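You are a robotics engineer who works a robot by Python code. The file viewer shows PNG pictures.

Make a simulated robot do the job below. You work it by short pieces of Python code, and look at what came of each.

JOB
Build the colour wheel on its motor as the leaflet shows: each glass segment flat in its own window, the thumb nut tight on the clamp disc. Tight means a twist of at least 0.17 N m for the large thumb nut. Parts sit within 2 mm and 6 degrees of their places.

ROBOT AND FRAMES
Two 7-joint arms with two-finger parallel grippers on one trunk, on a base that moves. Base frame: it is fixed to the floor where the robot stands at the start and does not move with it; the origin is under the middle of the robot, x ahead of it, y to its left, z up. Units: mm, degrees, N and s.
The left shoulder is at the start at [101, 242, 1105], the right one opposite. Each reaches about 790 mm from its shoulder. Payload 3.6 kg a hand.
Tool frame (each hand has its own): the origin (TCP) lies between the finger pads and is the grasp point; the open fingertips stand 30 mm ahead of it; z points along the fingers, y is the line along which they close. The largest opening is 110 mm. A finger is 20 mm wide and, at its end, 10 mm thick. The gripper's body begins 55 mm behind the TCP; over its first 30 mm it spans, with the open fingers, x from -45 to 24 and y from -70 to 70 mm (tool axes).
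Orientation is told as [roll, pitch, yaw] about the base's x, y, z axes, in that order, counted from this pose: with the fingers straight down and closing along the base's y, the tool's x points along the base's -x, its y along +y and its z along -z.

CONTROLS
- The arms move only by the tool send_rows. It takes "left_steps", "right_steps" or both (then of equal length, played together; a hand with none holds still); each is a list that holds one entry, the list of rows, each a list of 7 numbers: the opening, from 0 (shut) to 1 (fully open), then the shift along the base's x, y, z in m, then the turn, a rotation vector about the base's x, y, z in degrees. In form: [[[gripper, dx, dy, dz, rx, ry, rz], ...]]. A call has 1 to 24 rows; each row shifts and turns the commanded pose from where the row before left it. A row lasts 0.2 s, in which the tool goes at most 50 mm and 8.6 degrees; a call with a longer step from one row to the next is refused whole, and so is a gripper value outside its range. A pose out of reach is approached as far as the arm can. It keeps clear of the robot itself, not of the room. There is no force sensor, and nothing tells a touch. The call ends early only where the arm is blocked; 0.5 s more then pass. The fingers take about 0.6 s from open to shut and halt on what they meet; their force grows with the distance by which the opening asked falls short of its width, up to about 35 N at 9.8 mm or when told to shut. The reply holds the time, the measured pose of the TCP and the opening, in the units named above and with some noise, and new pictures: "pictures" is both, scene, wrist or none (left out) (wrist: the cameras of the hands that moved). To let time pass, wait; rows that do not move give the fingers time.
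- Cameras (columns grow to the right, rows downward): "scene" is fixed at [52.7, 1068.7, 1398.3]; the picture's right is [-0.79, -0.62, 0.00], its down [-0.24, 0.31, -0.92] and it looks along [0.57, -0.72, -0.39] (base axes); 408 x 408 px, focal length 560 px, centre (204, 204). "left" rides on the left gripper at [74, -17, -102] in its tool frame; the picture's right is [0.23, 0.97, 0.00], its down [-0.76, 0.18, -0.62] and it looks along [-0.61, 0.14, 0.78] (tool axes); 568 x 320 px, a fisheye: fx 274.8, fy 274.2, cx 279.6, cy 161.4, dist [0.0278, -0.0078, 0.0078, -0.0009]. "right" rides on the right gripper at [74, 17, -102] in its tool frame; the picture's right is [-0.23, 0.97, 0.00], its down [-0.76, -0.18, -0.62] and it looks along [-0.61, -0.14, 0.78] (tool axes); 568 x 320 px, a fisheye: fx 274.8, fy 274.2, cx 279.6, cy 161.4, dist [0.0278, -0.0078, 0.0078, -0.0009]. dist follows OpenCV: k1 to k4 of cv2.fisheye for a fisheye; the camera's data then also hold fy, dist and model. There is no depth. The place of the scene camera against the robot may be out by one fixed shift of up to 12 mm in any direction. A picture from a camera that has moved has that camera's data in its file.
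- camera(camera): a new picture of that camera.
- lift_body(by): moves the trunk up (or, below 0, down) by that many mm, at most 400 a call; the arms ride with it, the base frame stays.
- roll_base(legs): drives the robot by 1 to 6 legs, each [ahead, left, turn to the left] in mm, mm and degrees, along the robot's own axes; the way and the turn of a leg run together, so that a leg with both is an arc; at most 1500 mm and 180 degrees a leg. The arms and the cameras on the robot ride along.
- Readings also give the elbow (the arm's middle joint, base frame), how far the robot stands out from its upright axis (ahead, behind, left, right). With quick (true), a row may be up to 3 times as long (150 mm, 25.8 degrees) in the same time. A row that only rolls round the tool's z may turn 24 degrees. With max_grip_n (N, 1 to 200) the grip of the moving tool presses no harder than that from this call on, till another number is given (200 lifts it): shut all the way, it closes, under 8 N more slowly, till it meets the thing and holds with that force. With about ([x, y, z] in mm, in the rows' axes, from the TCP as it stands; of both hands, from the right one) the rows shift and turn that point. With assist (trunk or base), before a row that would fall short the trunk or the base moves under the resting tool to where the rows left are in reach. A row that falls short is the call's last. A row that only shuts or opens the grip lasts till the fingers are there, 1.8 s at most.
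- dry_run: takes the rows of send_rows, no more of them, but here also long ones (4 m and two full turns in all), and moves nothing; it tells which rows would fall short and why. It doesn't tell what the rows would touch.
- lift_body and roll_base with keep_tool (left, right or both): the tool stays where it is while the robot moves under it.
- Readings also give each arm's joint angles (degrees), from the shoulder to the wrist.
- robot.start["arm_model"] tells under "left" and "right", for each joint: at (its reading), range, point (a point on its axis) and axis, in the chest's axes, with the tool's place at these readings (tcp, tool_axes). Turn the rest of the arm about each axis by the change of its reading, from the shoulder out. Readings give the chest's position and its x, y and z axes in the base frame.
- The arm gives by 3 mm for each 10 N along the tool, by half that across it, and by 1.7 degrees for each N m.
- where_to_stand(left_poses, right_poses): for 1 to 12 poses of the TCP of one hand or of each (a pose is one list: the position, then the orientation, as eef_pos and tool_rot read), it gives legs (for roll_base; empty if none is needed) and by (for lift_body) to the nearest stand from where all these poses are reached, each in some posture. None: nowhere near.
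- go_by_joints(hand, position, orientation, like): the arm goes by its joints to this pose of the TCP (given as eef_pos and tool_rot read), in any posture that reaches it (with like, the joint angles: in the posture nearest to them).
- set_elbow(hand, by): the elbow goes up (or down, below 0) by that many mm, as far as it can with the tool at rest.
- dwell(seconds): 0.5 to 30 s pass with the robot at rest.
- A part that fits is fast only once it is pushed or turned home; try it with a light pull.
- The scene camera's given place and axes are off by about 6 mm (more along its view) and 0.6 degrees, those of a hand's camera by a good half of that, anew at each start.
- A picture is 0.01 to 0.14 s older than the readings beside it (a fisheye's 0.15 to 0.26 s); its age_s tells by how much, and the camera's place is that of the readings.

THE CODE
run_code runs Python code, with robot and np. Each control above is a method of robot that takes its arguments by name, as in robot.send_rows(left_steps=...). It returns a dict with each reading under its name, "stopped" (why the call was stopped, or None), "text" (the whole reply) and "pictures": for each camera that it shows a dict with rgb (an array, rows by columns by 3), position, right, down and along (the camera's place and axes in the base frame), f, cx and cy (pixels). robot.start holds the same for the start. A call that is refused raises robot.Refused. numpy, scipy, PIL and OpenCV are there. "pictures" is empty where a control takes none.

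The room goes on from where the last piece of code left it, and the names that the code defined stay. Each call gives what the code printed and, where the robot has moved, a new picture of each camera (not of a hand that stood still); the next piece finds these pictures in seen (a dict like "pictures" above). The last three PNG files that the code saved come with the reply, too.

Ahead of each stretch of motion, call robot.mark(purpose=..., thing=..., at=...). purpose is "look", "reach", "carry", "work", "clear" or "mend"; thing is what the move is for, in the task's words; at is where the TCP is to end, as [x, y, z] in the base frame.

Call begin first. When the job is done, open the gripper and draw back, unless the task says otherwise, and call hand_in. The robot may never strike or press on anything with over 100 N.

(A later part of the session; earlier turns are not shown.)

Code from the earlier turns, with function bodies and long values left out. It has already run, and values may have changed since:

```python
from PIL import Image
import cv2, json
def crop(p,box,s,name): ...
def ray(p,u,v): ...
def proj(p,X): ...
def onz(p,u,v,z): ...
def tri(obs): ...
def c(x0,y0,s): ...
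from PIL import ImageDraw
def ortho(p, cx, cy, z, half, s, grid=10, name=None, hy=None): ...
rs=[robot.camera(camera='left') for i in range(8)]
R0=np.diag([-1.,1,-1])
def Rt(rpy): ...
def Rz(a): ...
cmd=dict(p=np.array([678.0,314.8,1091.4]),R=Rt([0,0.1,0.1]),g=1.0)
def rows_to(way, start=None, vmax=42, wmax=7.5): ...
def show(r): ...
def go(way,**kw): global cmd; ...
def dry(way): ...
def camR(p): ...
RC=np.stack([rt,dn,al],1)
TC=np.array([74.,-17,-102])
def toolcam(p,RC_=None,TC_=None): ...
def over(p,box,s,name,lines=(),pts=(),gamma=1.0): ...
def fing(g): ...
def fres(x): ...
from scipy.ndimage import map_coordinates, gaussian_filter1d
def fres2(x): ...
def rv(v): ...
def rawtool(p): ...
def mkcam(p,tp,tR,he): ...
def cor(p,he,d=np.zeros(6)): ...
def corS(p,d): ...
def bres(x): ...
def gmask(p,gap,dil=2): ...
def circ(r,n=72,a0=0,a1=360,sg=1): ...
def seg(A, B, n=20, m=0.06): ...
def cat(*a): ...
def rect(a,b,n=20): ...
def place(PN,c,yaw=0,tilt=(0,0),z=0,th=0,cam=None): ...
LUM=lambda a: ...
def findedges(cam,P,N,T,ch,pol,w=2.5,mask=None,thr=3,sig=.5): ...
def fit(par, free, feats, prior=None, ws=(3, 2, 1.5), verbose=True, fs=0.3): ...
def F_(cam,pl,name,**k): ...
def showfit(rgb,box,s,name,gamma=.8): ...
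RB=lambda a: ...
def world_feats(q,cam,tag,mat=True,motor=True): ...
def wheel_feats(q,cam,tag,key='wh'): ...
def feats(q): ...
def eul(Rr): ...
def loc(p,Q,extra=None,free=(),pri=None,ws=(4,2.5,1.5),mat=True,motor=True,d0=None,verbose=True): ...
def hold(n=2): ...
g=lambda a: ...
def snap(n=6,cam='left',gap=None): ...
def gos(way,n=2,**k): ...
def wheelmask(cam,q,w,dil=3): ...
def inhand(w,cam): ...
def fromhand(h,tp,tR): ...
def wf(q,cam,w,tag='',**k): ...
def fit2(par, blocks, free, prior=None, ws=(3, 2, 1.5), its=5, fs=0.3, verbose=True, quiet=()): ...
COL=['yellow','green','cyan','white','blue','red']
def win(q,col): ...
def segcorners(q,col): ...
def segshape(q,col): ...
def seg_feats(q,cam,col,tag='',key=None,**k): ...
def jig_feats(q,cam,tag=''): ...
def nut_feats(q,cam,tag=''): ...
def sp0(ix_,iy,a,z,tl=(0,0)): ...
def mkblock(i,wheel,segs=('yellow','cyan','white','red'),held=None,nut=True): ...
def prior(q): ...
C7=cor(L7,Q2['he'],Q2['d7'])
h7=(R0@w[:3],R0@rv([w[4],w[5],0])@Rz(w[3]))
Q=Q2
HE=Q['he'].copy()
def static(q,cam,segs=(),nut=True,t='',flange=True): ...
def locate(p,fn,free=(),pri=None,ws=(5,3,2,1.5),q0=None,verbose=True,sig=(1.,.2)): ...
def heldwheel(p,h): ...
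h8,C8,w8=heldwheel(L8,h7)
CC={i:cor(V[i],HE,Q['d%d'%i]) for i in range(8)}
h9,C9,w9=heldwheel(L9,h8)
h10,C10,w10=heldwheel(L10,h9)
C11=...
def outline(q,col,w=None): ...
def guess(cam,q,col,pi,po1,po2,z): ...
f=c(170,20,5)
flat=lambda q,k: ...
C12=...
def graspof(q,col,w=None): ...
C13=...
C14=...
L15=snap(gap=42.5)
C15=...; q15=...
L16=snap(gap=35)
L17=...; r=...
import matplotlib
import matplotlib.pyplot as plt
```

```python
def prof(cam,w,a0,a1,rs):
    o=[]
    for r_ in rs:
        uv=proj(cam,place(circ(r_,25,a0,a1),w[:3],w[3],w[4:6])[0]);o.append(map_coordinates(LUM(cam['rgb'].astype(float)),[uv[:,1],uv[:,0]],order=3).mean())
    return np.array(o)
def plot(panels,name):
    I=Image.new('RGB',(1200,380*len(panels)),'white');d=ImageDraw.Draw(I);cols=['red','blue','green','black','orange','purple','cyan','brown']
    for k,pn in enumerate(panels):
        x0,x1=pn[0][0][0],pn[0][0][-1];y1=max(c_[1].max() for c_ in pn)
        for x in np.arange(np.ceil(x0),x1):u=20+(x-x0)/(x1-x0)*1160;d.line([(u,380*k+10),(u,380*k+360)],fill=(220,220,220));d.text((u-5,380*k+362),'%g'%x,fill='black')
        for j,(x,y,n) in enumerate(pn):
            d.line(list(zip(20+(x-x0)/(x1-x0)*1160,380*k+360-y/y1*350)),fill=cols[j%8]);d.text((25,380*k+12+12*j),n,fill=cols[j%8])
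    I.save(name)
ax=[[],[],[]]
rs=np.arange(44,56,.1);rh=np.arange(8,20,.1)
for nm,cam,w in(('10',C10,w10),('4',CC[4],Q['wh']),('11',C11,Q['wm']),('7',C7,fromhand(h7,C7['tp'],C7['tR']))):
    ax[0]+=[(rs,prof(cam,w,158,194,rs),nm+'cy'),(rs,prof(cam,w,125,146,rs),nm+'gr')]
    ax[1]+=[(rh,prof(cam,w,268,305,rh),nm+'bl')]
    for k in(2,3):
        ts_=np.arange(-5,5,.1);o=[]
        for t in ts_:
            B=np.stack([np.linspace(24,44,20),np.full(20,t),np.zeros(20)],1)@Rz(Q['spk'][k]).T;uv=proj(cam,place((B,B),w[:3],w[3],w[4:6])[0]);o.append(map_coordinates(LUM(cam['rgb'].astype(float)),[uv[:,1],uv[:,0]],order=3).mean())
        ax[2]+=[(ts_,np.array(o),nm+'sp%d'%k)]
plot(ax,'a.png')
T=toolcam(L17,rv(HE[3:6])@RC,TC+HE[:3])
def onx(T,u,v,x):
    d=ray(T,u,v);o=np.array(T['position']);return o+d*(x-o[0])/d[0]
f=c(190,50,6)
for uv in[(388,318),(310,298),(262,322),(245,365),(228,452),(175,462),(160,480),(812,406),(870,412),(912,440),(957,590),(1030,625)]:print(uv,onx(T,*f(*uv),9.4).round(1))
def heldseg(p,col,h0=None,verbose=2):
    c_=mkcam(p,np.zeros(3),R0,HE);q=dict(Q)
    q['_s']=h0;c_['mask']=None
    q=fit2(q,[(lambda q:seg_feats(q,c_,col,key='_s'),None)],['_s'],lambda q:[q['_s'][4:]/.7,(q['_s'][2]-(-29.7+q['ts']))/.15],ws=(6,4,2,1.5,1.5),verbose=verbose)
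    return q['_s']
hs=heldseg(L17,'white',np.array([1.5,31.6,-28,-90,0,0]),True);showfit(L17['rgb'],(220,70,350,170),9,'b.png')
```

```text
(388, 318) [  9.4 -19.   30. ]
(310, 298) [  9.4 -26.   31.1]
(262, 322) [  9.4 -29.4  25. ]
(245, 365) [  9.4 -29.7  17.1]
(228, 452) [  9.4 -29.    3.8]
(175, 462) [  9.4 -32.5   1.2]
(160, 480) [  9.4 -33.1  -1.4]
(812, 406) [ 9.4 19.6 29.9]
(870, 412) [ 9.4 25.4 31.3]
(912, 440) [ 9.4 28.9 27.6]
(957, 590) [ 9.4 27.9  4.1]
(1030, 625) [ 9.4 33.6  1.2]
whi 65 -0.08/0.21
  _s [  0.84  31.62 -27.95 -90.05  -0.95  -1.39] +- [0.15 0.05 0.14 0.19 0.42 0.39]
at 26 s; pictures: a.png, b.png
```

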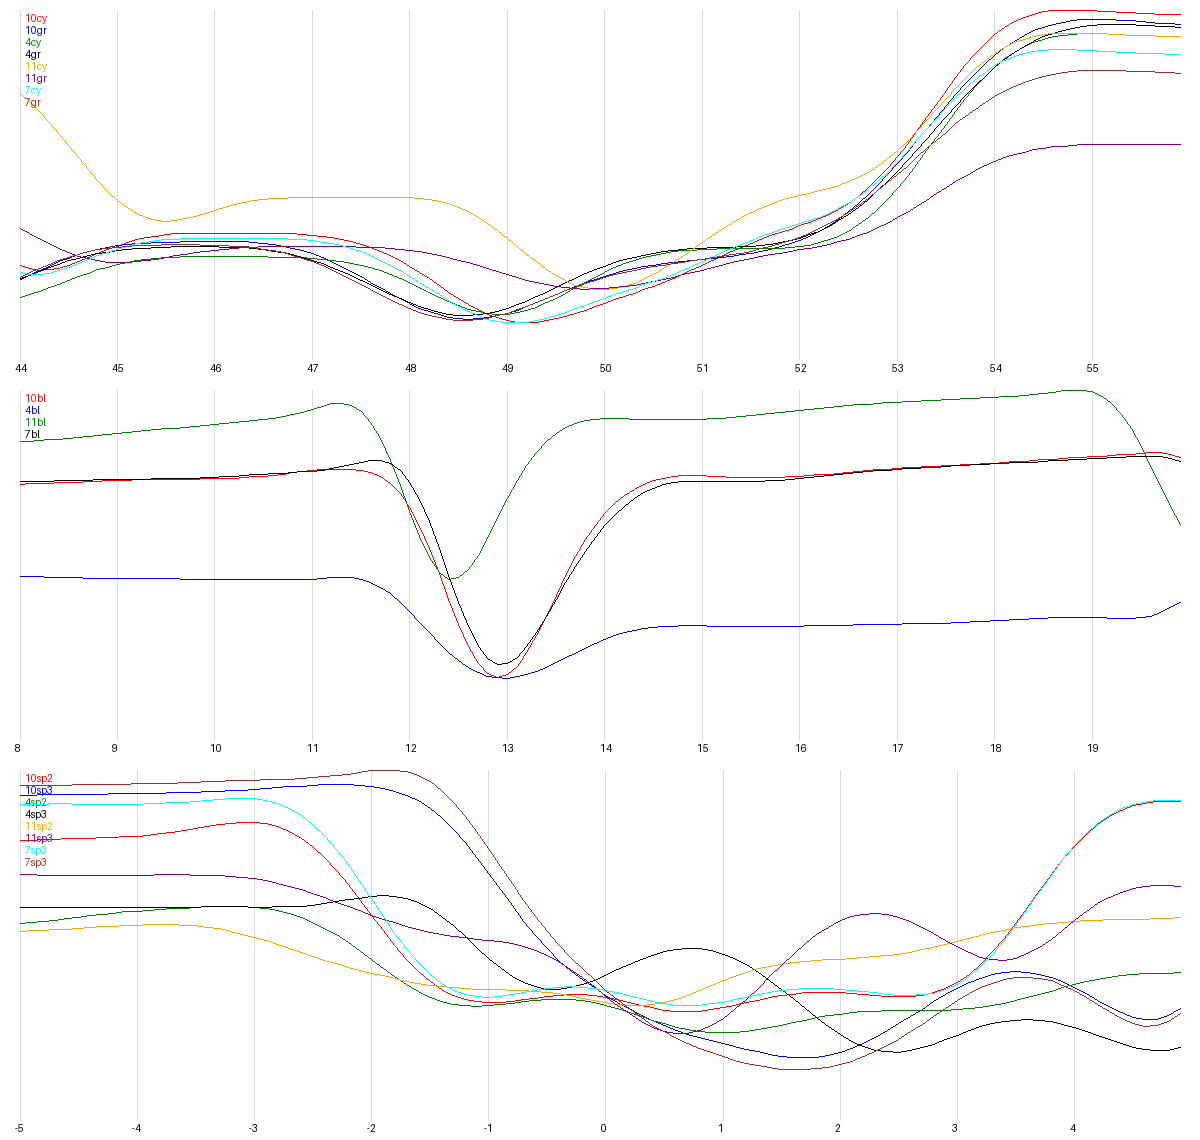

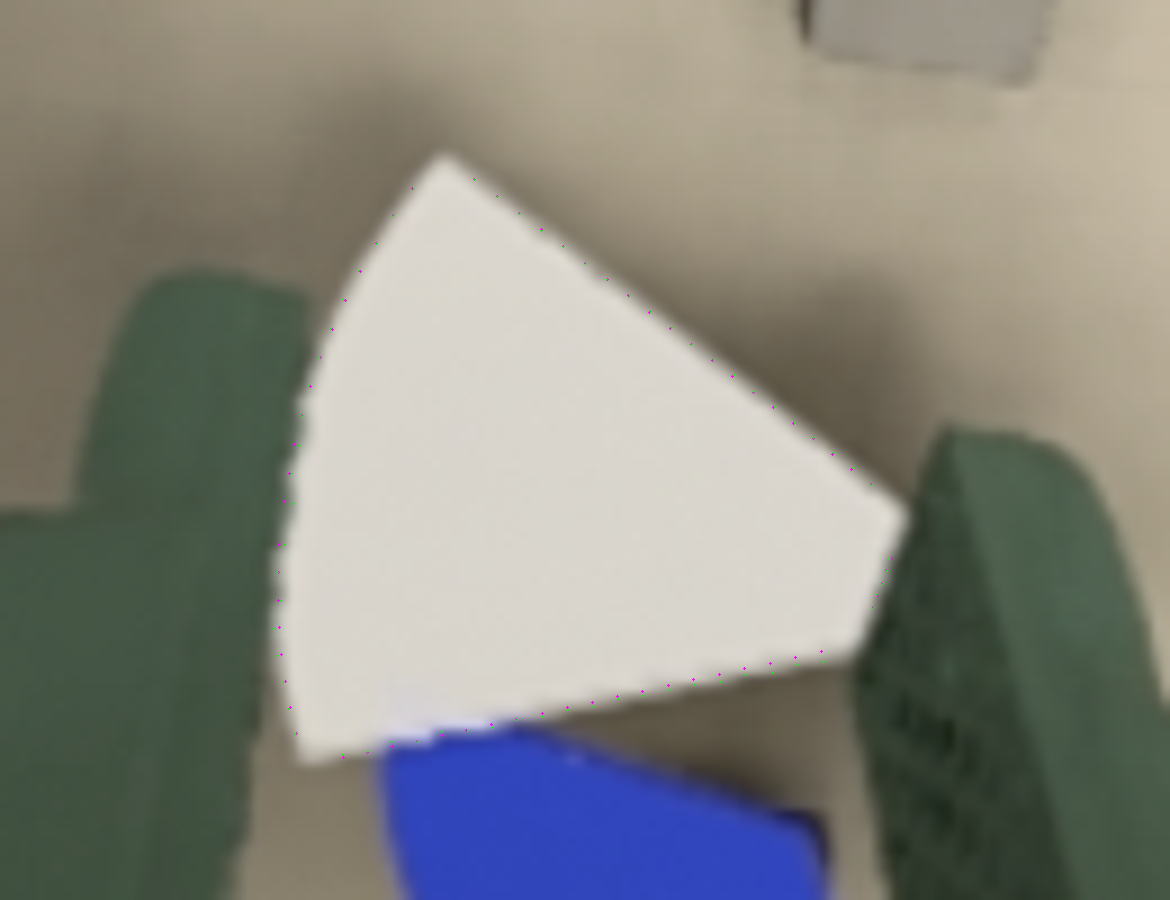

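```python
L16['mask']=gmask(L16,36.4);L17['mask']=gmask(L17,36.4)
q=dict(Q);q['white']=q15['white'].copy();q['_s']=hs.copy()
cams={'12':C12,'13':C13,'14':C14,'15':C15}
ch=mkcam(L17,np.zeros(3),R0,HE);ch['mask']=None
def fn(q):
    o=[]
    for k,c_ in cams.items():o+=seg_feats(q,c_,'white',k)
    return o+seg_feats(q,ch,'white','h',key='_s')
qq=fit2(q,[(fn,None)],['white','_s','so','Rs','xi','ts'],lambda q:flat(q,'white')+[q['_s'][4:]/.3,(q['_s'][2]-(-29.7+q['ts']))/.15,(q['Rs']-49.9)/.02,(q['xi']-Q['xi'])/1.,(q['ts']-2)/.3],ws=(3,2,1.5,1.5))
cams2={'7':C7,'8':C8,'9':C9,'10':C10,'11':C11}
def fn(q):
    o=[]
    for k,c_ in cams2.items():
        c2=dict(c_,mask=c_['mask2'] if 'mask2' in c_ else c_['mask']);o+=seg_feats(q,c2,'yellow',k)+seg_feats(q,c2,'cyan',k)
    for k,c_ in cams.items():o+=seg_feats(q,c_,'red',k)
    return o
qq2=fit2(Q,[(fn,None)],['yellow','cyan','red','so','Rs','xi','ts'],lambda q:flat(q,'yellow')+flat(q,'cyan')+flat(q,'red')+[(q['Rs']-49.9)/.02,(q['xi']-Q['xi'])/1.,(q['ts']-2)/.3],ws=(3,2,1.5,1.5),verbose=2)
```

```text
12whi 58 0.12/0.37 | 13whi 65 0.00/0.18 | 14whi 65 0.02/0.18 | 15whi 65 -0.01/0.15 | hwhi 65 -0.04/0.20
  white [ 812.61   73.89  827.32 -178.29    0.      0.01] +- [0.03 0.1  0.21 0.09 0.02 0.02]
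  _s [  1.38  31.51 -28.24 -90.03  -0.08  -0.17] +- [0.15 0.05 0.25 0.17 0.25 0.24]
  so 1.63 +- [0.08]
  Rs 49.9 +- [0.02]
  xi [13.92 12.5  13.98 12.95 12.5  14.  ] +- [1.  1.  1.  0.1 1.  1. ]
  ts 1.42 +- [0.21]
  yellow [772.98 201.11 827.57  82.8    0.     0.01] +- [0.11 0.04 0.1  0.15 0.02 0.02]
  cyan [ 775.14  175.38  827.58 -107.63   -0.     -0.  ] +- [0.14 0.1  0.1  0.22 0.02 0.02]
  red [ 651.53   30.95  827.6  -161.3    -0.      0.  ] +- [0.1  0.1  0.1  0.11 0.02 0.02]
  so 2.11 +- [0.07]
  Rs 49.91 +- [0.02]
  xi [13.85 12.5  13.96 13.28 12.5  14.48] +- [0.07 1.   0.11 1.   1.   0.13]
  ts 1.72 +- [0.09]
at 26 s; pictures: none, as the robot has not moved
```

```python
Q['yellow'],Q['cyan'],Q['red']=qq2['yellow'],qq2['cyan'],qq2['red']
SH={k:dict(so=2.1,ts=1.72,xi=np.array([13.85,14,13.96,13.9,14,14.3])) for k in COL};SH['white']=dict(so=1.63,ts=1.5,xi=np.ones(6)*12.95)
def qs(q,col): return {**q,**SH[col]}
def segmask(cam,q,col,w,dil=3):
    m=np.zeros((320,568),np.uint8)
    for dz in(0,-2):
        cv2.fillPoly(m,[proj(cam,outline(qs(q,col),col,w)+[0,0,dz]).round().astype(np.int32)],1)
    return cv2.dilate(m,np.ones((2*dil+1,2*dil+1),np.uint8))>0
def hand2world(hs,tp,tR): return fromhand((R0@hs[:3],R0@rv([hs[4],hs[5],0])@Rz(hs[3])),tp,tR)
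def midr(col): return (SH[col]['xi'][COL.index(col)]+Q['Rs'])/2
def target(col,hs,wm,out=0.,near=0):
    a=wm[3]+win(Q,col)[0];psi=a-hs[3];psi+=360*np.round((near-psi)/360)
    mid=wm[:2]+(31.3+out)*np.array([np.cos(np.radians(a)),np.sin(np.radians(a))])
    hm=hs[:3]+Rz(hs[3])@[midr(col),0,0]
    return mid-(Rz(psi)@hm)[:2],psi
PLACED=[]
def measure_place(p,col,hs,statics=(),refit=True,out=0.2,nut=True,show=True):
    if refit:
        c_=mkcam(p,np.zeros(3),R0,HE);c_['mask']=None;q=qs(Q,col);q['_s']=hs.copy()
        q=fit2(q,[(lambda q:seg_feats(q,c_,col,key='_s'),None)],['_s'],lambda q:[(q['_s'][4:]-hs[4:])/.15,(q['_s'][2]-hs[2])/.05],ws=(3,2,1.5),verbose=False)
        print('in hand',q['_s'].round(2),'change',(q['_s']-hs).round(2))
    c_=cor(p,HE);m1=p['mask']|segmask(c_,Q,col,hand2world(hs,c_['tp'],c_['tR']))
    m2=m1|wheelmask(c_,Q,Q['wm'],dil=6)
    for k in COL:
        if k in PLACED:
            m2=m2|segmask(c_,Q,k,inwindow(k,Q['wm']),dil=6)
    def fn(q,c_):
        o=wheel_feats(q,dict(c_,mask=m1),'',key='wm')
        if PLACED:
            mp=m1.copy()
            for k in PLACED:mp|=segmask(c_,Q,k,inwindow(k,Q['wm']),dil=1) if False else PM[k]
            for f in o:
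                if f['name'] in('Ri','sp'):f['mask']=mp
        o+=static(q,dict(c_,mask=m2),statics,flange=False,nut=nut)
        return o
    PM={k:segmask(c_,Q,k,inwindow(k,Q['wm']),dil=3) for k in PLACED}
    w0=Q['wm'].copy()
    q,C=locate(p,fn,['wm'],pri=lambda q:[(q['wm'][:2]-w0[:2])/.3,(q['wm'][2]-868.1)/.1,q['wm'][4:]/.1,(q['wm'][3]-w0[3])/1.],ws=(6,4,2.5,1.5,1.5))
    psi0=eul(p['cmd']['R'])[2];t,psi=target(col,hs,q['wm'],out,psi0);e=eul(C['tR'])[2];e+=360*np.round((psi-e)/360)
    w=hand2world(hs,C['tp'],C['tR']);a=q['wm'][3]+win(Q,col)[0];mid=w[:3]+Rz(w[3])@[midr(col),0,0];rel=Rz(-a)@(mid-q['wm'][:3])
    print('segment: radial %.2f side %.2f yaw %.2f tips above wheel %.2f'%(rel[0]-31.3,rel[1],(w[3]-a+180)%360-180,C['tp'][2]-29.7-q['wm'][2]))
    d=np.array([*(t-C['tp'][:2]),q['wm'][2]+29.7-C['tp'][2]]);print('to go',d.round(2),'dyaw %.2f'%(psi-e))
    if show:
        showfit(p['rgb'],(140,0,440,220),4.2,'a.png');crop(p,(200,50,380,200),7,'b.png')
    return q,C,d,psi-e
def inwindow(col,wm):
    a=wm[3]+win(Q,col)[0];return np.array([*(wm[:3]+Rz(a)@[31.3-midr(col),0,0]),a,0,0])
hs=qq['_s'].copy()
t,psi=target('white',hs,Q['wm'],1.5,-219);print(t,psi)
cmd['yaw']=None
r=gos([([750,140,925],-135,None),([700,215,928],-185,None),([*t,917],psi,None)],n=3)
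L18=snap(gap=36.4);q18,C18,d,dy=measure_place(L18,'white',hs,('red',),nut=False)
```

```text
[676.46120558 243.45050428] -218.86765978594786
t 30.4 pos [676.6, 243.1, 916.0] rot [-0.2, 0.1, 141.2] gap 36.3 q [73.1, 52.3, -53.4, 122.8, 135.5, -141.0, -101.0] stopped None
cmd [676.46 243.45 917.  ]
in hand [  1.41  31.49 -28.23 -90.12  -0.06  -0.21] change [ 0.03 -0.02  0.   -0.09  0.02 -0.04]
Ro 70 0.07/0.18 | Ri 55 0.02/0.15 | sp 52 -0.07/0.26 | mat 50 0.11/0.42 | plF 12 -0.29/0.19 | plN 7 0.07/0.10 | jF 16 0.06/0.20 | jN 17 0.03/0.06 | red 65 -0.02/0.10
  d [-0.58 -2.21 -0.47  0.29  0.33 -0.21] +- [0.1  0.08 0.05 0.03 0.06 0.02]
  wm [ 655.23  218.28  867.91 -176.08    0.08   -0.03] +- [0.07 0.07 0.08 0.09 0.07 0.08]
tool [676.18 243.12 915.97] [ -0.23  -0.21 140.93] cmd [676.46 243.45 917.  ] [  0.     0.   141.13]
segment: radial 1.23 side 0.68 yaw -0.33 tips above wheel 18.37
to go [ -0.12  -1.07 -18.37] dyaw 0.33
at 30 s; pictures: scene, left, a.png, b.png
```

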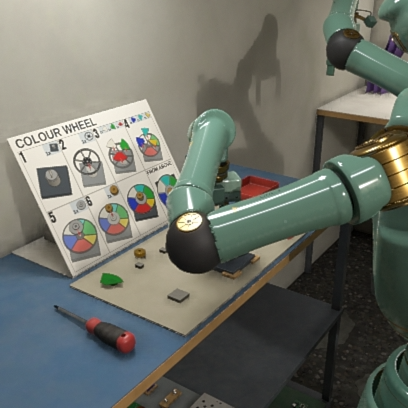

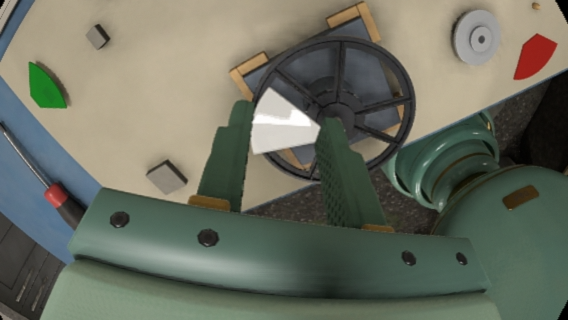

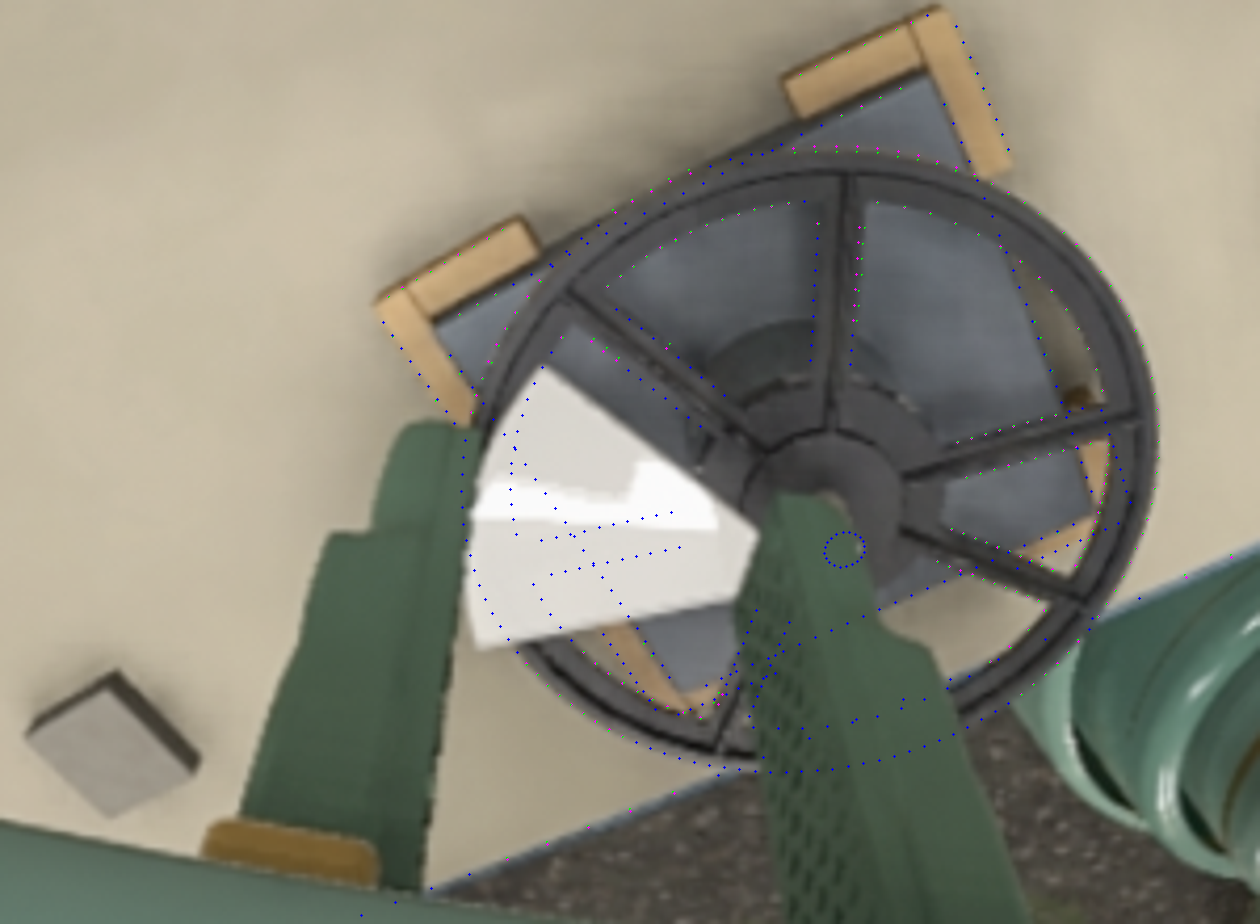

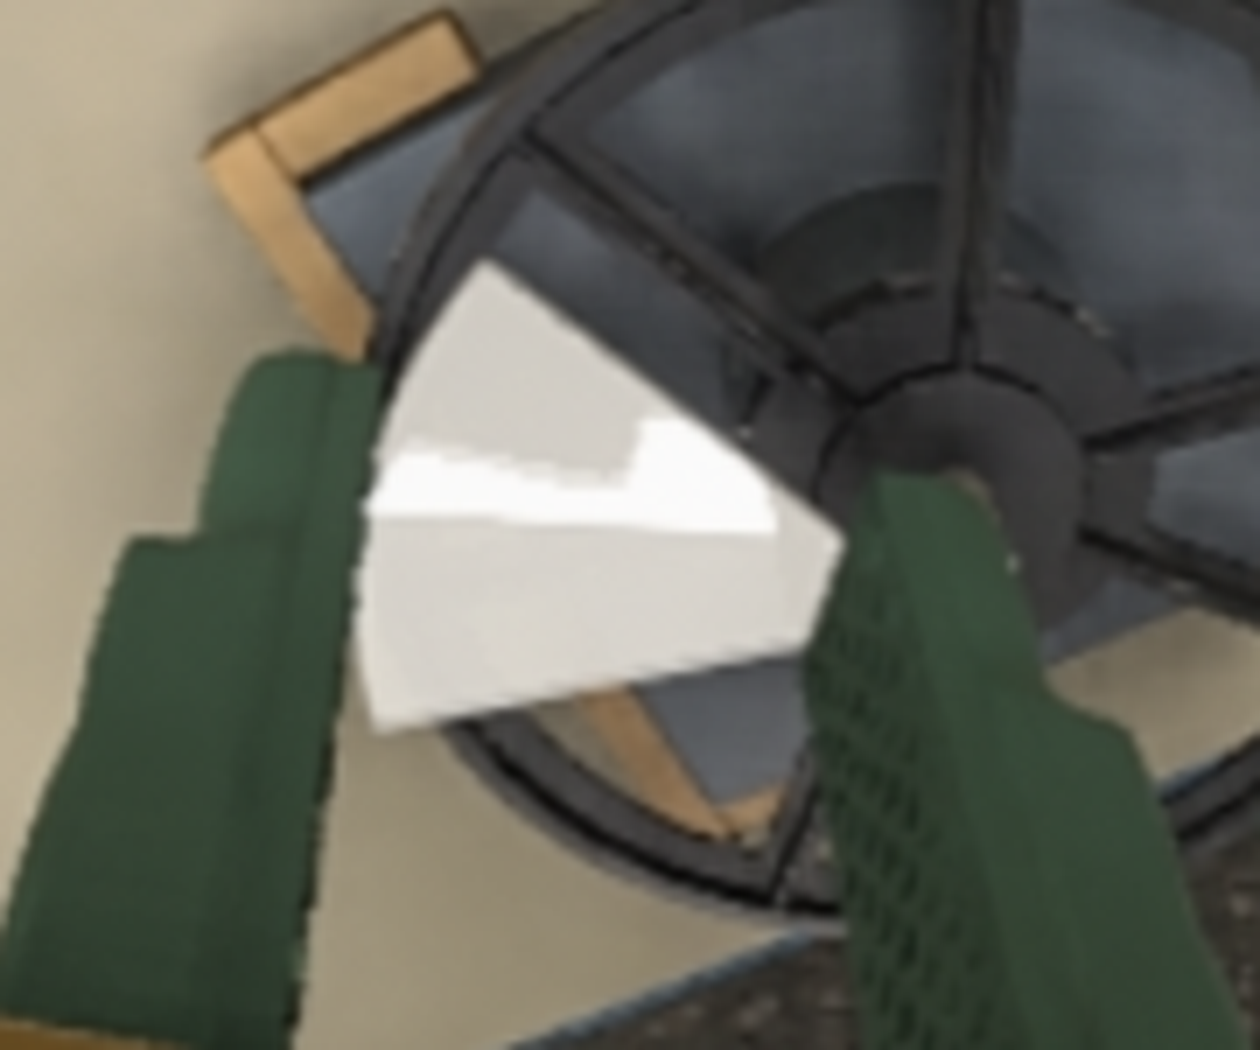

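```python
def yawof(): return eul(cmd['R'])[2]
def nudge(d,dy=0,n=1,hold=3,**k):
    return gos([(cmd['p']+np.array(d,float),Rz(dy)@cmd['R'],None,n)],n=hold,**k)
r=nudge([0.6,-0.35,-16.4],.33,n=4)
L19=snap(gap=36.4);q19,C19,d,dy=measure_place(L19,'white',hs,('red',),nut=False)
```

```text
t 31.9 pos [676.9, 243.5, 900.7] rot [-0.2, 0.1, 141.2] gap 36.3 q [69.7, 51.5, -52.4, 122.3, 131.7, -140.1, -102.7] stopped None
cmd [677.06 243.1  900.6 ]
in hand [  1.47  31.49 -28.23 -90.28  -0.12  -0.28] change [ 0.09 -0.02  0.01 -0.25 -0.04 -0.11]
Ro 55 0.09/0.21 | Ri 56 -0.02/0.15 | sp 50 -0.14/0.24 | mat 42 0.08/0.33 | plF 14 -0.36/0.21 | plN 7 0.12/0.17 | jF 14 0.03/0.08 | jN 18 -0.00/0.05 | red 56 -0.01/0.10
  d [ 0.15 -0.66 -0.94  0.27  0.27 -0.17] +- [0.08 0.07 0.05 0.03 0.06 0.02]
  wm [ 655.19  218.2   867.85 -176.1     0.05   -0.07] +- [0.07 0.06 0.07 0.09 0.07 0.08]
tool [677.86 242.18 899.92] [ -0.25  -0.16 141.06] cmd [677.06 243.1  900.6 ] [  0.     0.   141.46]
segment: radial 1.64 side -1.21 yaw -0.18 tips above wheel 2.36
to go [-1.82 -0.21 -2.36] dyaw 0.18
at 32 s; pictures: scene, left, a.png, b.png
```

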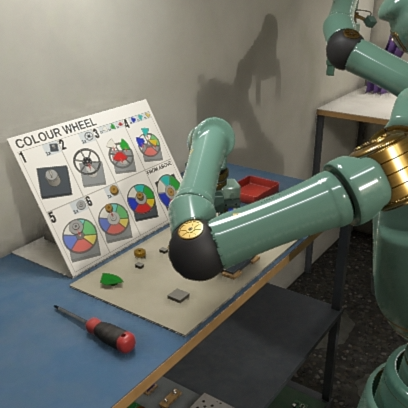

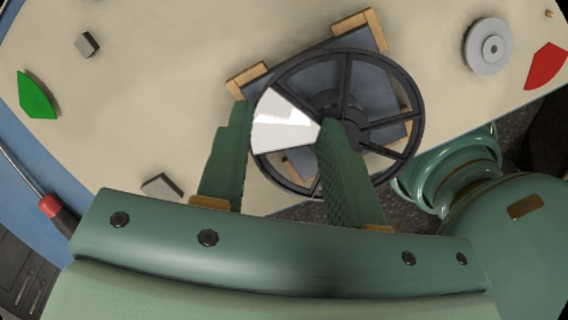

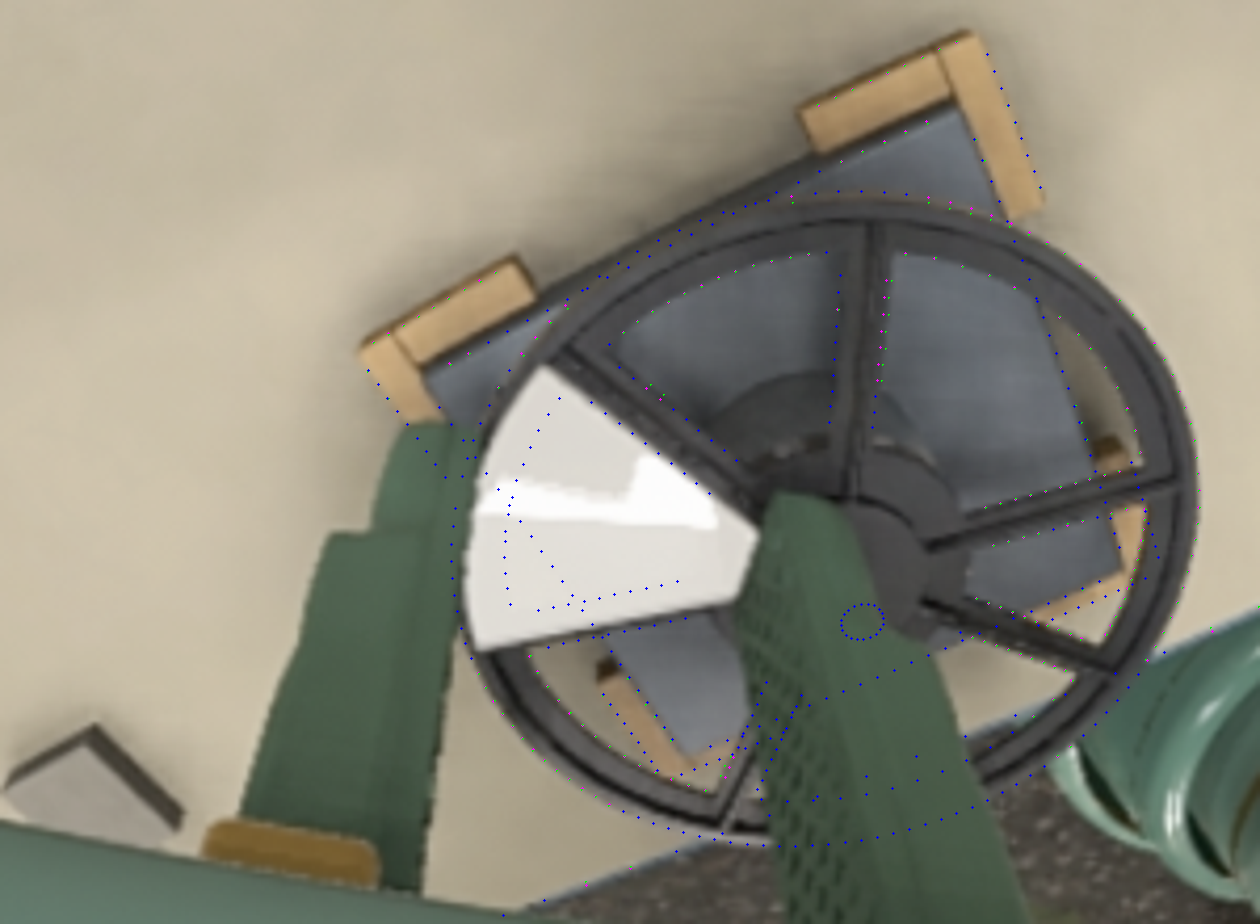

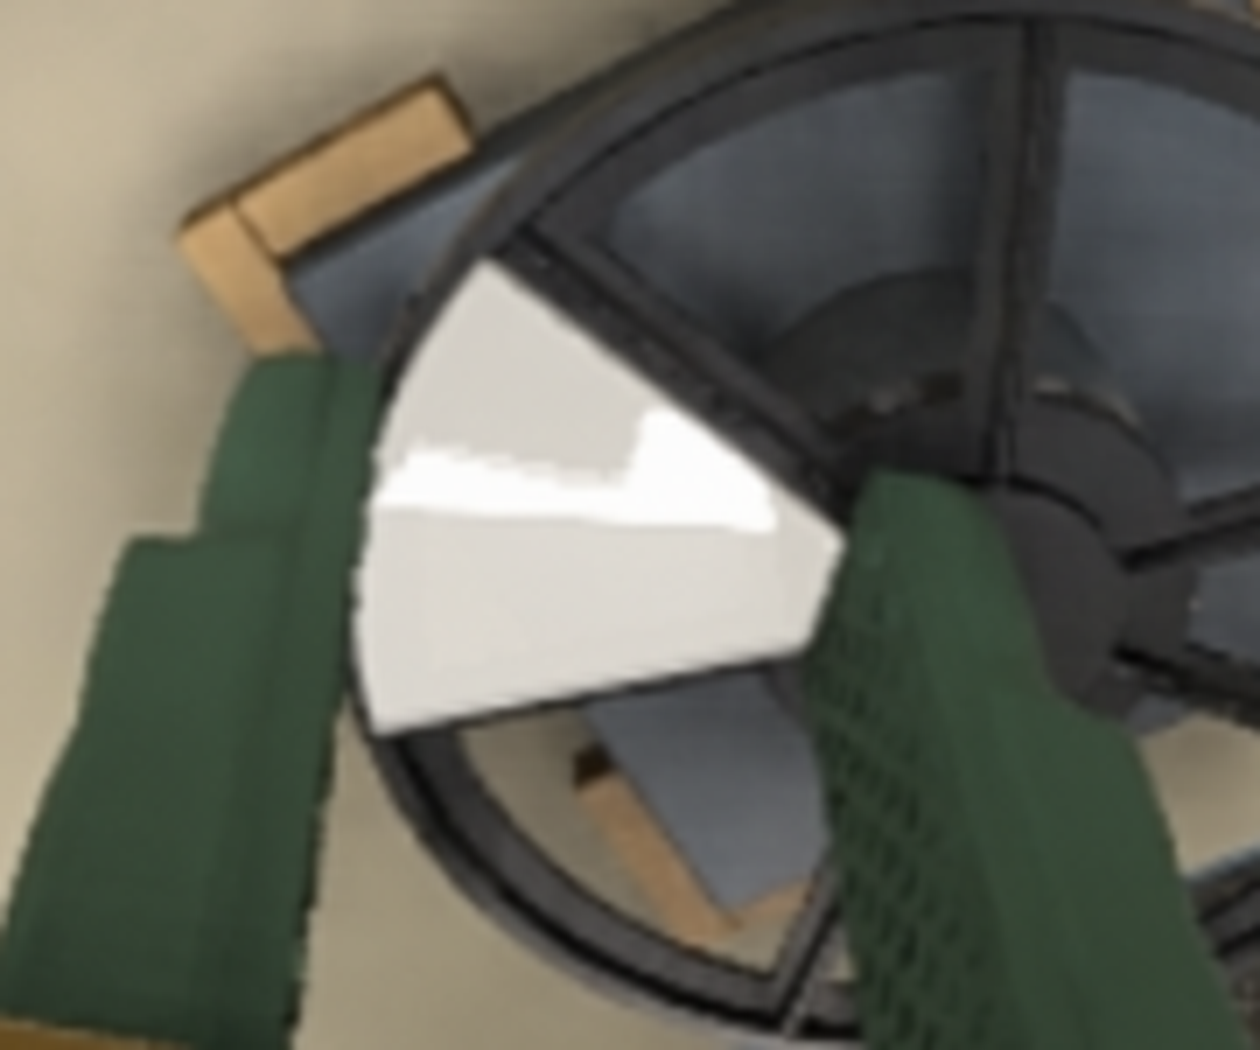

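```python
r=nudge([-1.7,-0.2,-1.7],.25,n=1)
L20=snap(gap=36.4);q20,C20,d,dy=measure_place(L20,'white',hs,('red',),nut=False)
```

```text
t 32.8 pos [675.6, 242.6, 897.2] rot [-0.1, 0.1, 141.8] gap 36.3 q [69.3, 51.7, -52.4, 122.9, 131.3, -139.7, -102.2] stopped None
cmd [675.36 242.9  898.9 ]
in hand [  1.41  31.46 -28.23 -90.24  -0.09  -0.25] change [ 0.04 -0.05  0.01 -0.2  -0.01 -0.08]
Ro 59 0.11/0.16 | Ri 59 0.00/0.13 | sp 51 -0.05/0.32 | mat 40 0.06/0.33 | plF 16 -0.30/0.28 | plN 6 0.26/0.09 | jF 15 0.11/0.09 | jN 18 -0.05/0.06 | red 54 -0.03/0.11
  d [ 0.89 -0.38  0.55  0.19  0.08 -0.23] +- [0.08 0.07 0.05 0.03 0.06 0.02]
  wm [ 655.2   218.22  867.83 -176.04    0.08   -0.06] +- [0.07 0.06 0.07 0.09 0.07 0.08]
tool [675.42 242.06 897.83] [ -0.22  -0.19 141.6 ] cmd [675.36 242.9  898.9 ] [  0.     0.   141.71]
segment: radial -0.03 side 0.59 yaw 0.30 tips above wheel 0.30
to go [ 0.6  -0.05 -0.3 ] dyaw -0.30
at 33 s; pictures: scene, a.png, b.png
```

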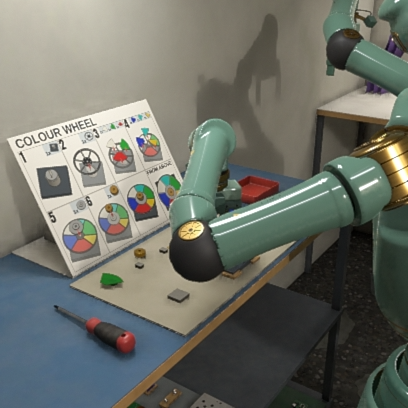

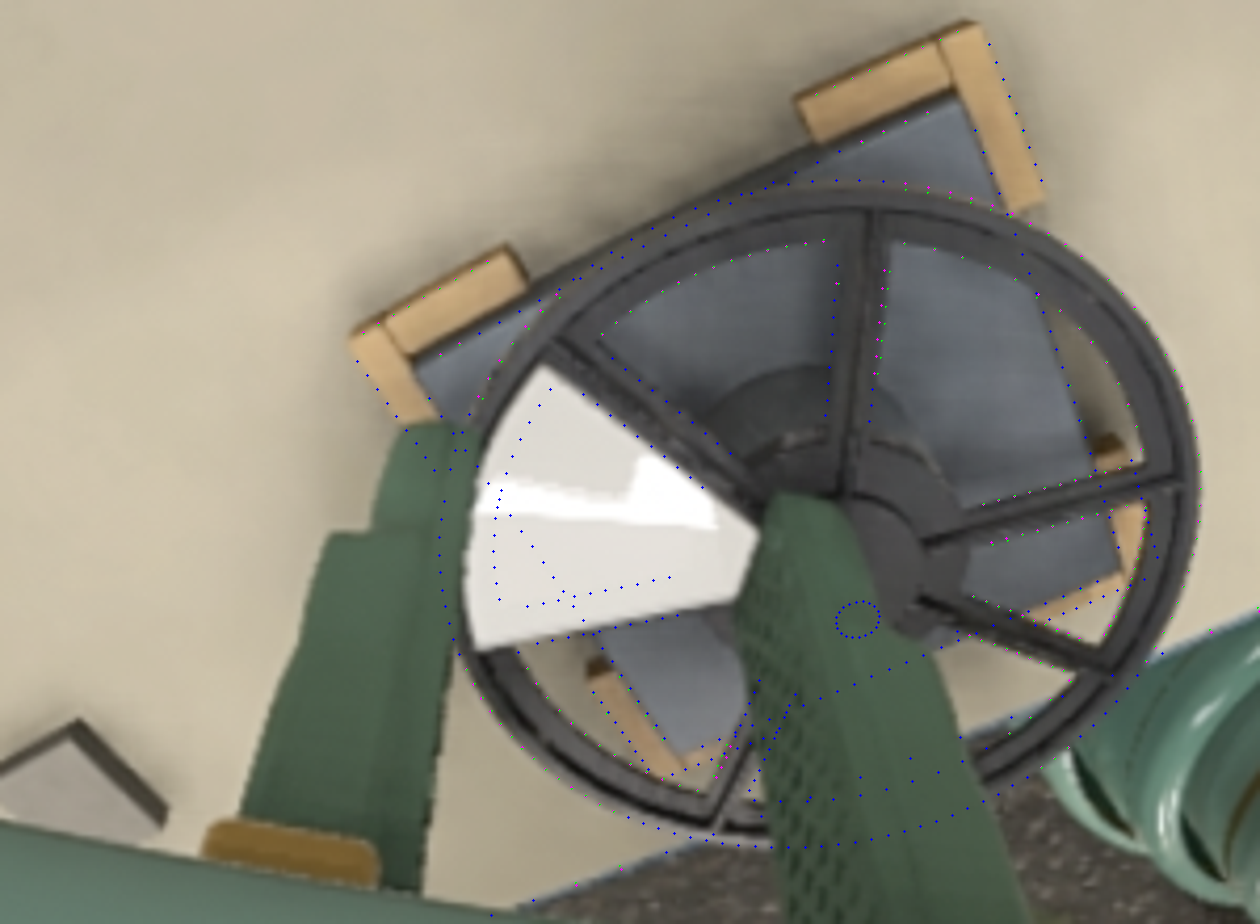

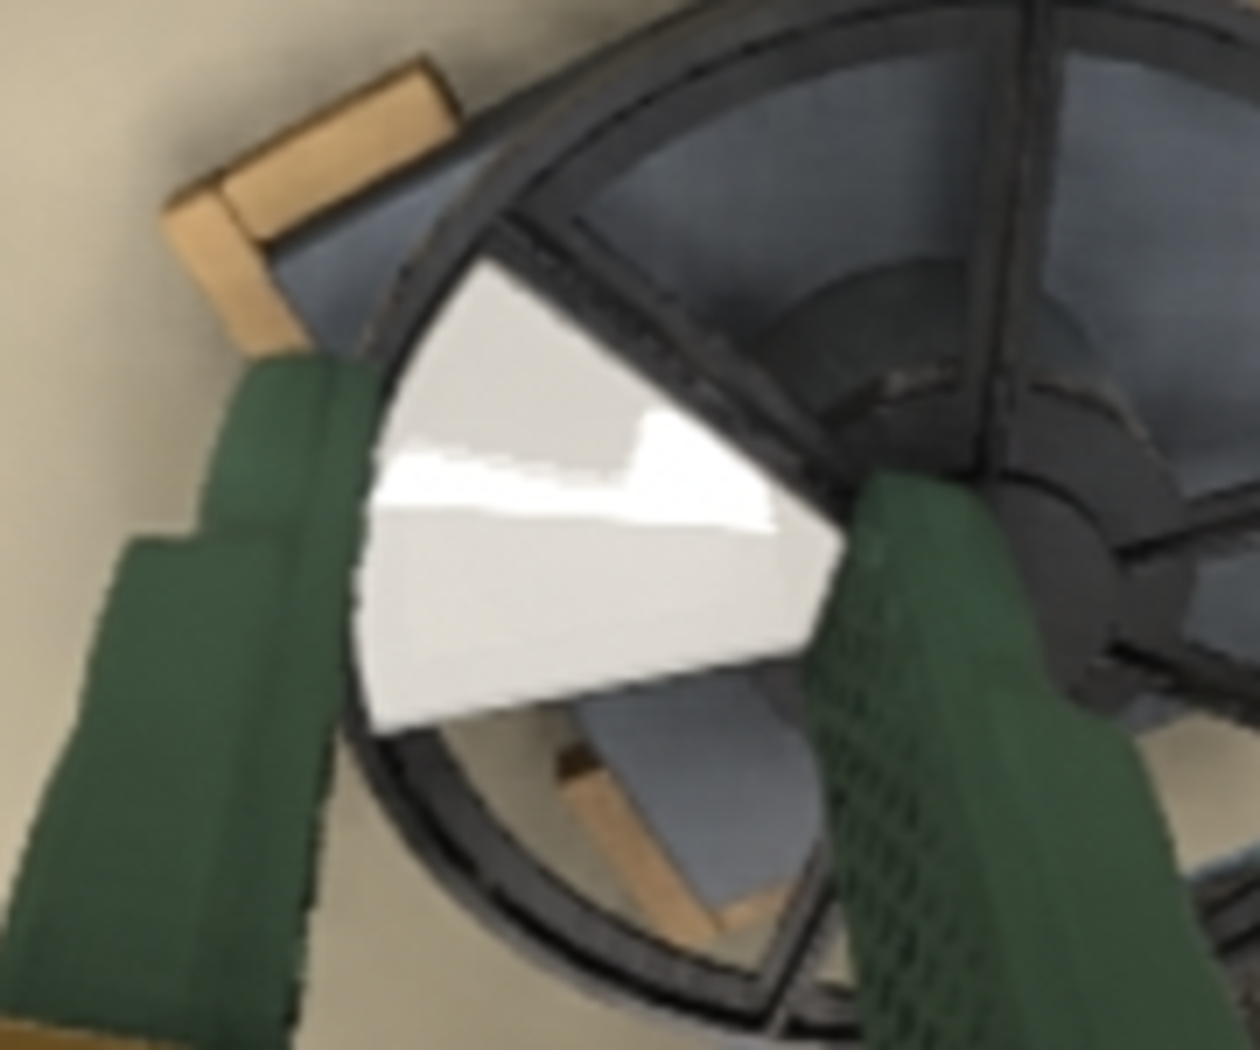

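```python
r=nudge([0.35,-0.05,0.0],-.1,n=1,hold=2)
L21=snap(gap=36.4);q21,C21,d,dy=measure_place(L21,'white',hs,('red',),nut=False,show=False)
```

```text
t 33.5 pos [675.6, 242.6, 897.2] rot [-0.1, 0.1, 141.8] gap 36.3 q [69.3, 51.7, -52.4, 122.8, 131.3, -139.7, -102.3] stopped None
cmd [675.71 242.85 898.9 ]
in hand [  1.41  31.46 -28.23 -90.25  -0.09  -0.25] change [ 0.04 -0.05  0.01 -0.21 -0.01 -0.08]
Ro 60 0.12/0.18 | Ri 59 -0.01/0.10 | sp 56 -0.16/0.49 | mat 40 0.04/0.30 | plF 16 -0.35/0.21 | plN 6 0.26/0.08 | jF 15 0.02/0.17 | jN 18 -0.05/0.07 | red 54 -0.04/0.07
  d [ 0.88 -0.39  0.62  0.2   0.06 -0.24] +- [0.08 0.07 0.05 0.03 0.06 0.02]
  wm [ 655.18  218.21  867.82 -176.17    0.1    -0.07] +- [0.07 0.06 0.07 0.08 0.07 0.08]
tool [675.43 242.08 897.9 ] [ -0.24  -0.18 141.57] cmd [675.71 242.85 898.9 ] [  0.     0.   141.61]
segment: radial 0.01 side 0.65 yaw 0.40 tips above wheel 0.37
to go [ 0.63 -0.12 -0.37] dyaw -0.40
at 34 s; pictures: scene
```

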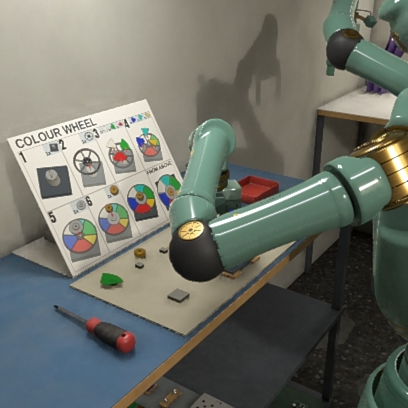

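```python
r=nudge([0.45,-0.2,0.0],-.15,n=1,hold=2)
L21=snap(gap=36.4);q21,C21,d,dy=measure_place(L21,'white',hs,('red',),nut=False,show=False)
```

```text
t 34.2 pos [677.6, 243.1, 897.7] rot [-0.1, 0.1, 141.8] gap 36.3 q [69.4, 51.4, -52.5, 122.5, 131.2, -139.8, -102.3] stopped None
cmd [676.16 242.65 898.9 ]
in hand [  1.39  31.48 -28.22 -90.27  -0.13  -0.3 ] change [ 0.02 -0.03  0.01 -0.24 -0.05 -0.13]
Ro 56 0.11/0.19 | Ri 58 -0.00/0.11 | sp 57 -0.19/0.50 | mat 41 0.05/0.30 | plF 16 -0.27/0.15 | plN 8 0.13/0.09 | jF 16 0.01/0.13 | jN 18 -0.04/0.07 | red 54 -0.04/0.10
  d [-0.48 -0.34 -0.93  0.23  0.12 -0.22] +- [0.08 0.07 0.05 0.03 0.06 0.02]
  wm [ 655.21  218.21  867.82 -176.2     0.09   -0.08] +- [0.07 0.06 0.07 0.08 0.07 0.08]
tool [676.06 241.57 897.57] [ -0.22  -0.18 141.57] cmd [676.16 242.65 898.9 ] [  0.     0.   141.46]
segment: radial -0.02 side -0.11 yaw 0.43 tips above wheel 0.05
to go [ 0.05  0.37 -0.05] dyaw -0.43
at 34 s; pictures: scene
```

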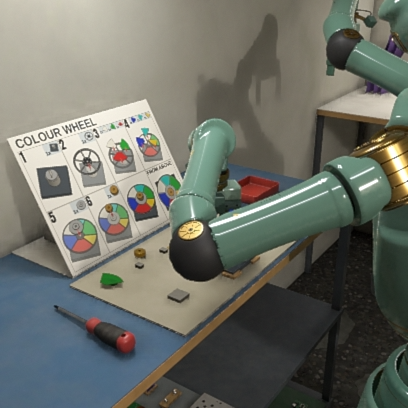

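```python
robot.mark(purpose="clear",thing="white glass segment",at=[677,243,925])
r=go([(cmd['p'],cmd['R'],38.0),(cmd['p'],cmd['R'],38.0,2)])
L22=snap(gap=38)
crop(L22,(200,50,380,200),7,'b.png')
def fitseg(cam,col,w0,pri=(3,.5),mask=None,verbose=True):
    q=qs(Q,col);q['_s']=w0.copy();c_=dict(cam,mask=mask)
    q=fit2(q,[(lambda q:seg_feats(q,c_,col,key='_s'),None)],['_s'],lambda q:[(q['_s'][4:]-w0[4:])/pri[0],(q['_s'][2]-w0[2])/pri[1]],ws=(5,3,2,1.5,1.5),verbose=verbose)
    return q['_s']
def relseg(col,w,wm):
    a=wm[3]+win(Q,col)[0];M=rv([w[4],w[5],0])@Rz(w[3]);mid=w[:3]+M@[midr(col),0,0];rel=Rz(-a)@(mid-wm[:3])
    K=segcorners(qs(Q,col),col)[0]@M.T+w[:3]
    print(col,'radial %.2f side %.2f top %.2f yaw %.2f'%(rel[0]-31.3,rel[1],rel[2],(w[3]-a+180)%360-180),'corner heights',(K[:,2]-wm[2]).round(2))
def wheelview(p,statics=(),nut=False,m_extra=None,segs=None):
    c_=cor(p,HE);segs=PLACED if segs is None else segs;m1=p['mask'].copy()
    if m_extra is not None:m1|=m_extra
    mp=m1.copy();m2=m1|wheelmask(c_,Q,Q['wm'],dil=6)
    for k in segs:
        mp|=segmask(c_,Q,k,inwindow(k,Q['wm']),dil=3);m2|=segmask(c_,Q,k,inwindow(k,Q['wm']),dil=6)
    def fn(q,c_):
        o=wheel_feats(q,dict(c_,mask=m1),'',key='wm')
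        for f in o:
            if f['name'] in('Ri','sp'):f['mask']=mp
        return o+static(q,dict(c_,mask=m2),statics,flange=False,nut=nut)
    w0=Q['wm'].copy()
    return locate(p,fn,['wm'],pri=lambda q:[(q['wm'][:2]-w0[:2])/.5,(q['wm'][2]-868.)/.15,q['wm'][4:]/.2,(q['wm'][3]-w0[3])/1.],ws=(6,4,2.5,1.5,1.5))
q22,C22=wheelview(L22,('red',),segs=['white'])
w=fitseg(C22,'white',inwindow('white',q22['wm']),pri=(3,1.));relseg('white',w,q22['wm'])
```

```text
t 35.0 pos [677.5, 243.4, 897.8] rot [-0.1, 0.0, 141.1] gap 38.0 q [69.3, 51.5, -52.5, 122.6, 131.3, -139.9, -102.8] stopped None
cmd [676.16 242.65 898.9 ]
Ro 58 0.08/0.22 | Ri 57 0.01/0.11 | sp 58 -0.20/0.49 | mat 41 0.05/0.27 | plF 16 -0.56/0.34 | plN 9 0.70/0.23 | jF 16 0.04/0.17 | jN 18 -0.06/0.06 | red 53 -0.03/0.09
  d [-0.59 -0.45  0.51  0.27  0.08 -0.06] +- [0.09 0.08 0.05 0.03 0.07 0.02]
  wm [ 654.73  217.78  867.7  -176.68    0.19   -0.01] +- [0.08 0.07 0.08 0.08 0.09 0.11]
tool [676.56 242.16 897.69] [ -0.3   -0.25 141.07] cmd [676.16 242.65 898.9 ] [  0.     0.   141.46]
whi 65 0.00/0.19
  _s [654.24 217.73 866.68  50.27   0.92   0.33] +- [0.19 0.12 0.35 0.19 0.41 0.63]
white radial -0.23 side 0.16 top -0.75 yaw -0.35 corner heights [-0.98 -0.94 -0.31 -0.84]
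at 35 s; pictures: scene, b.png
```

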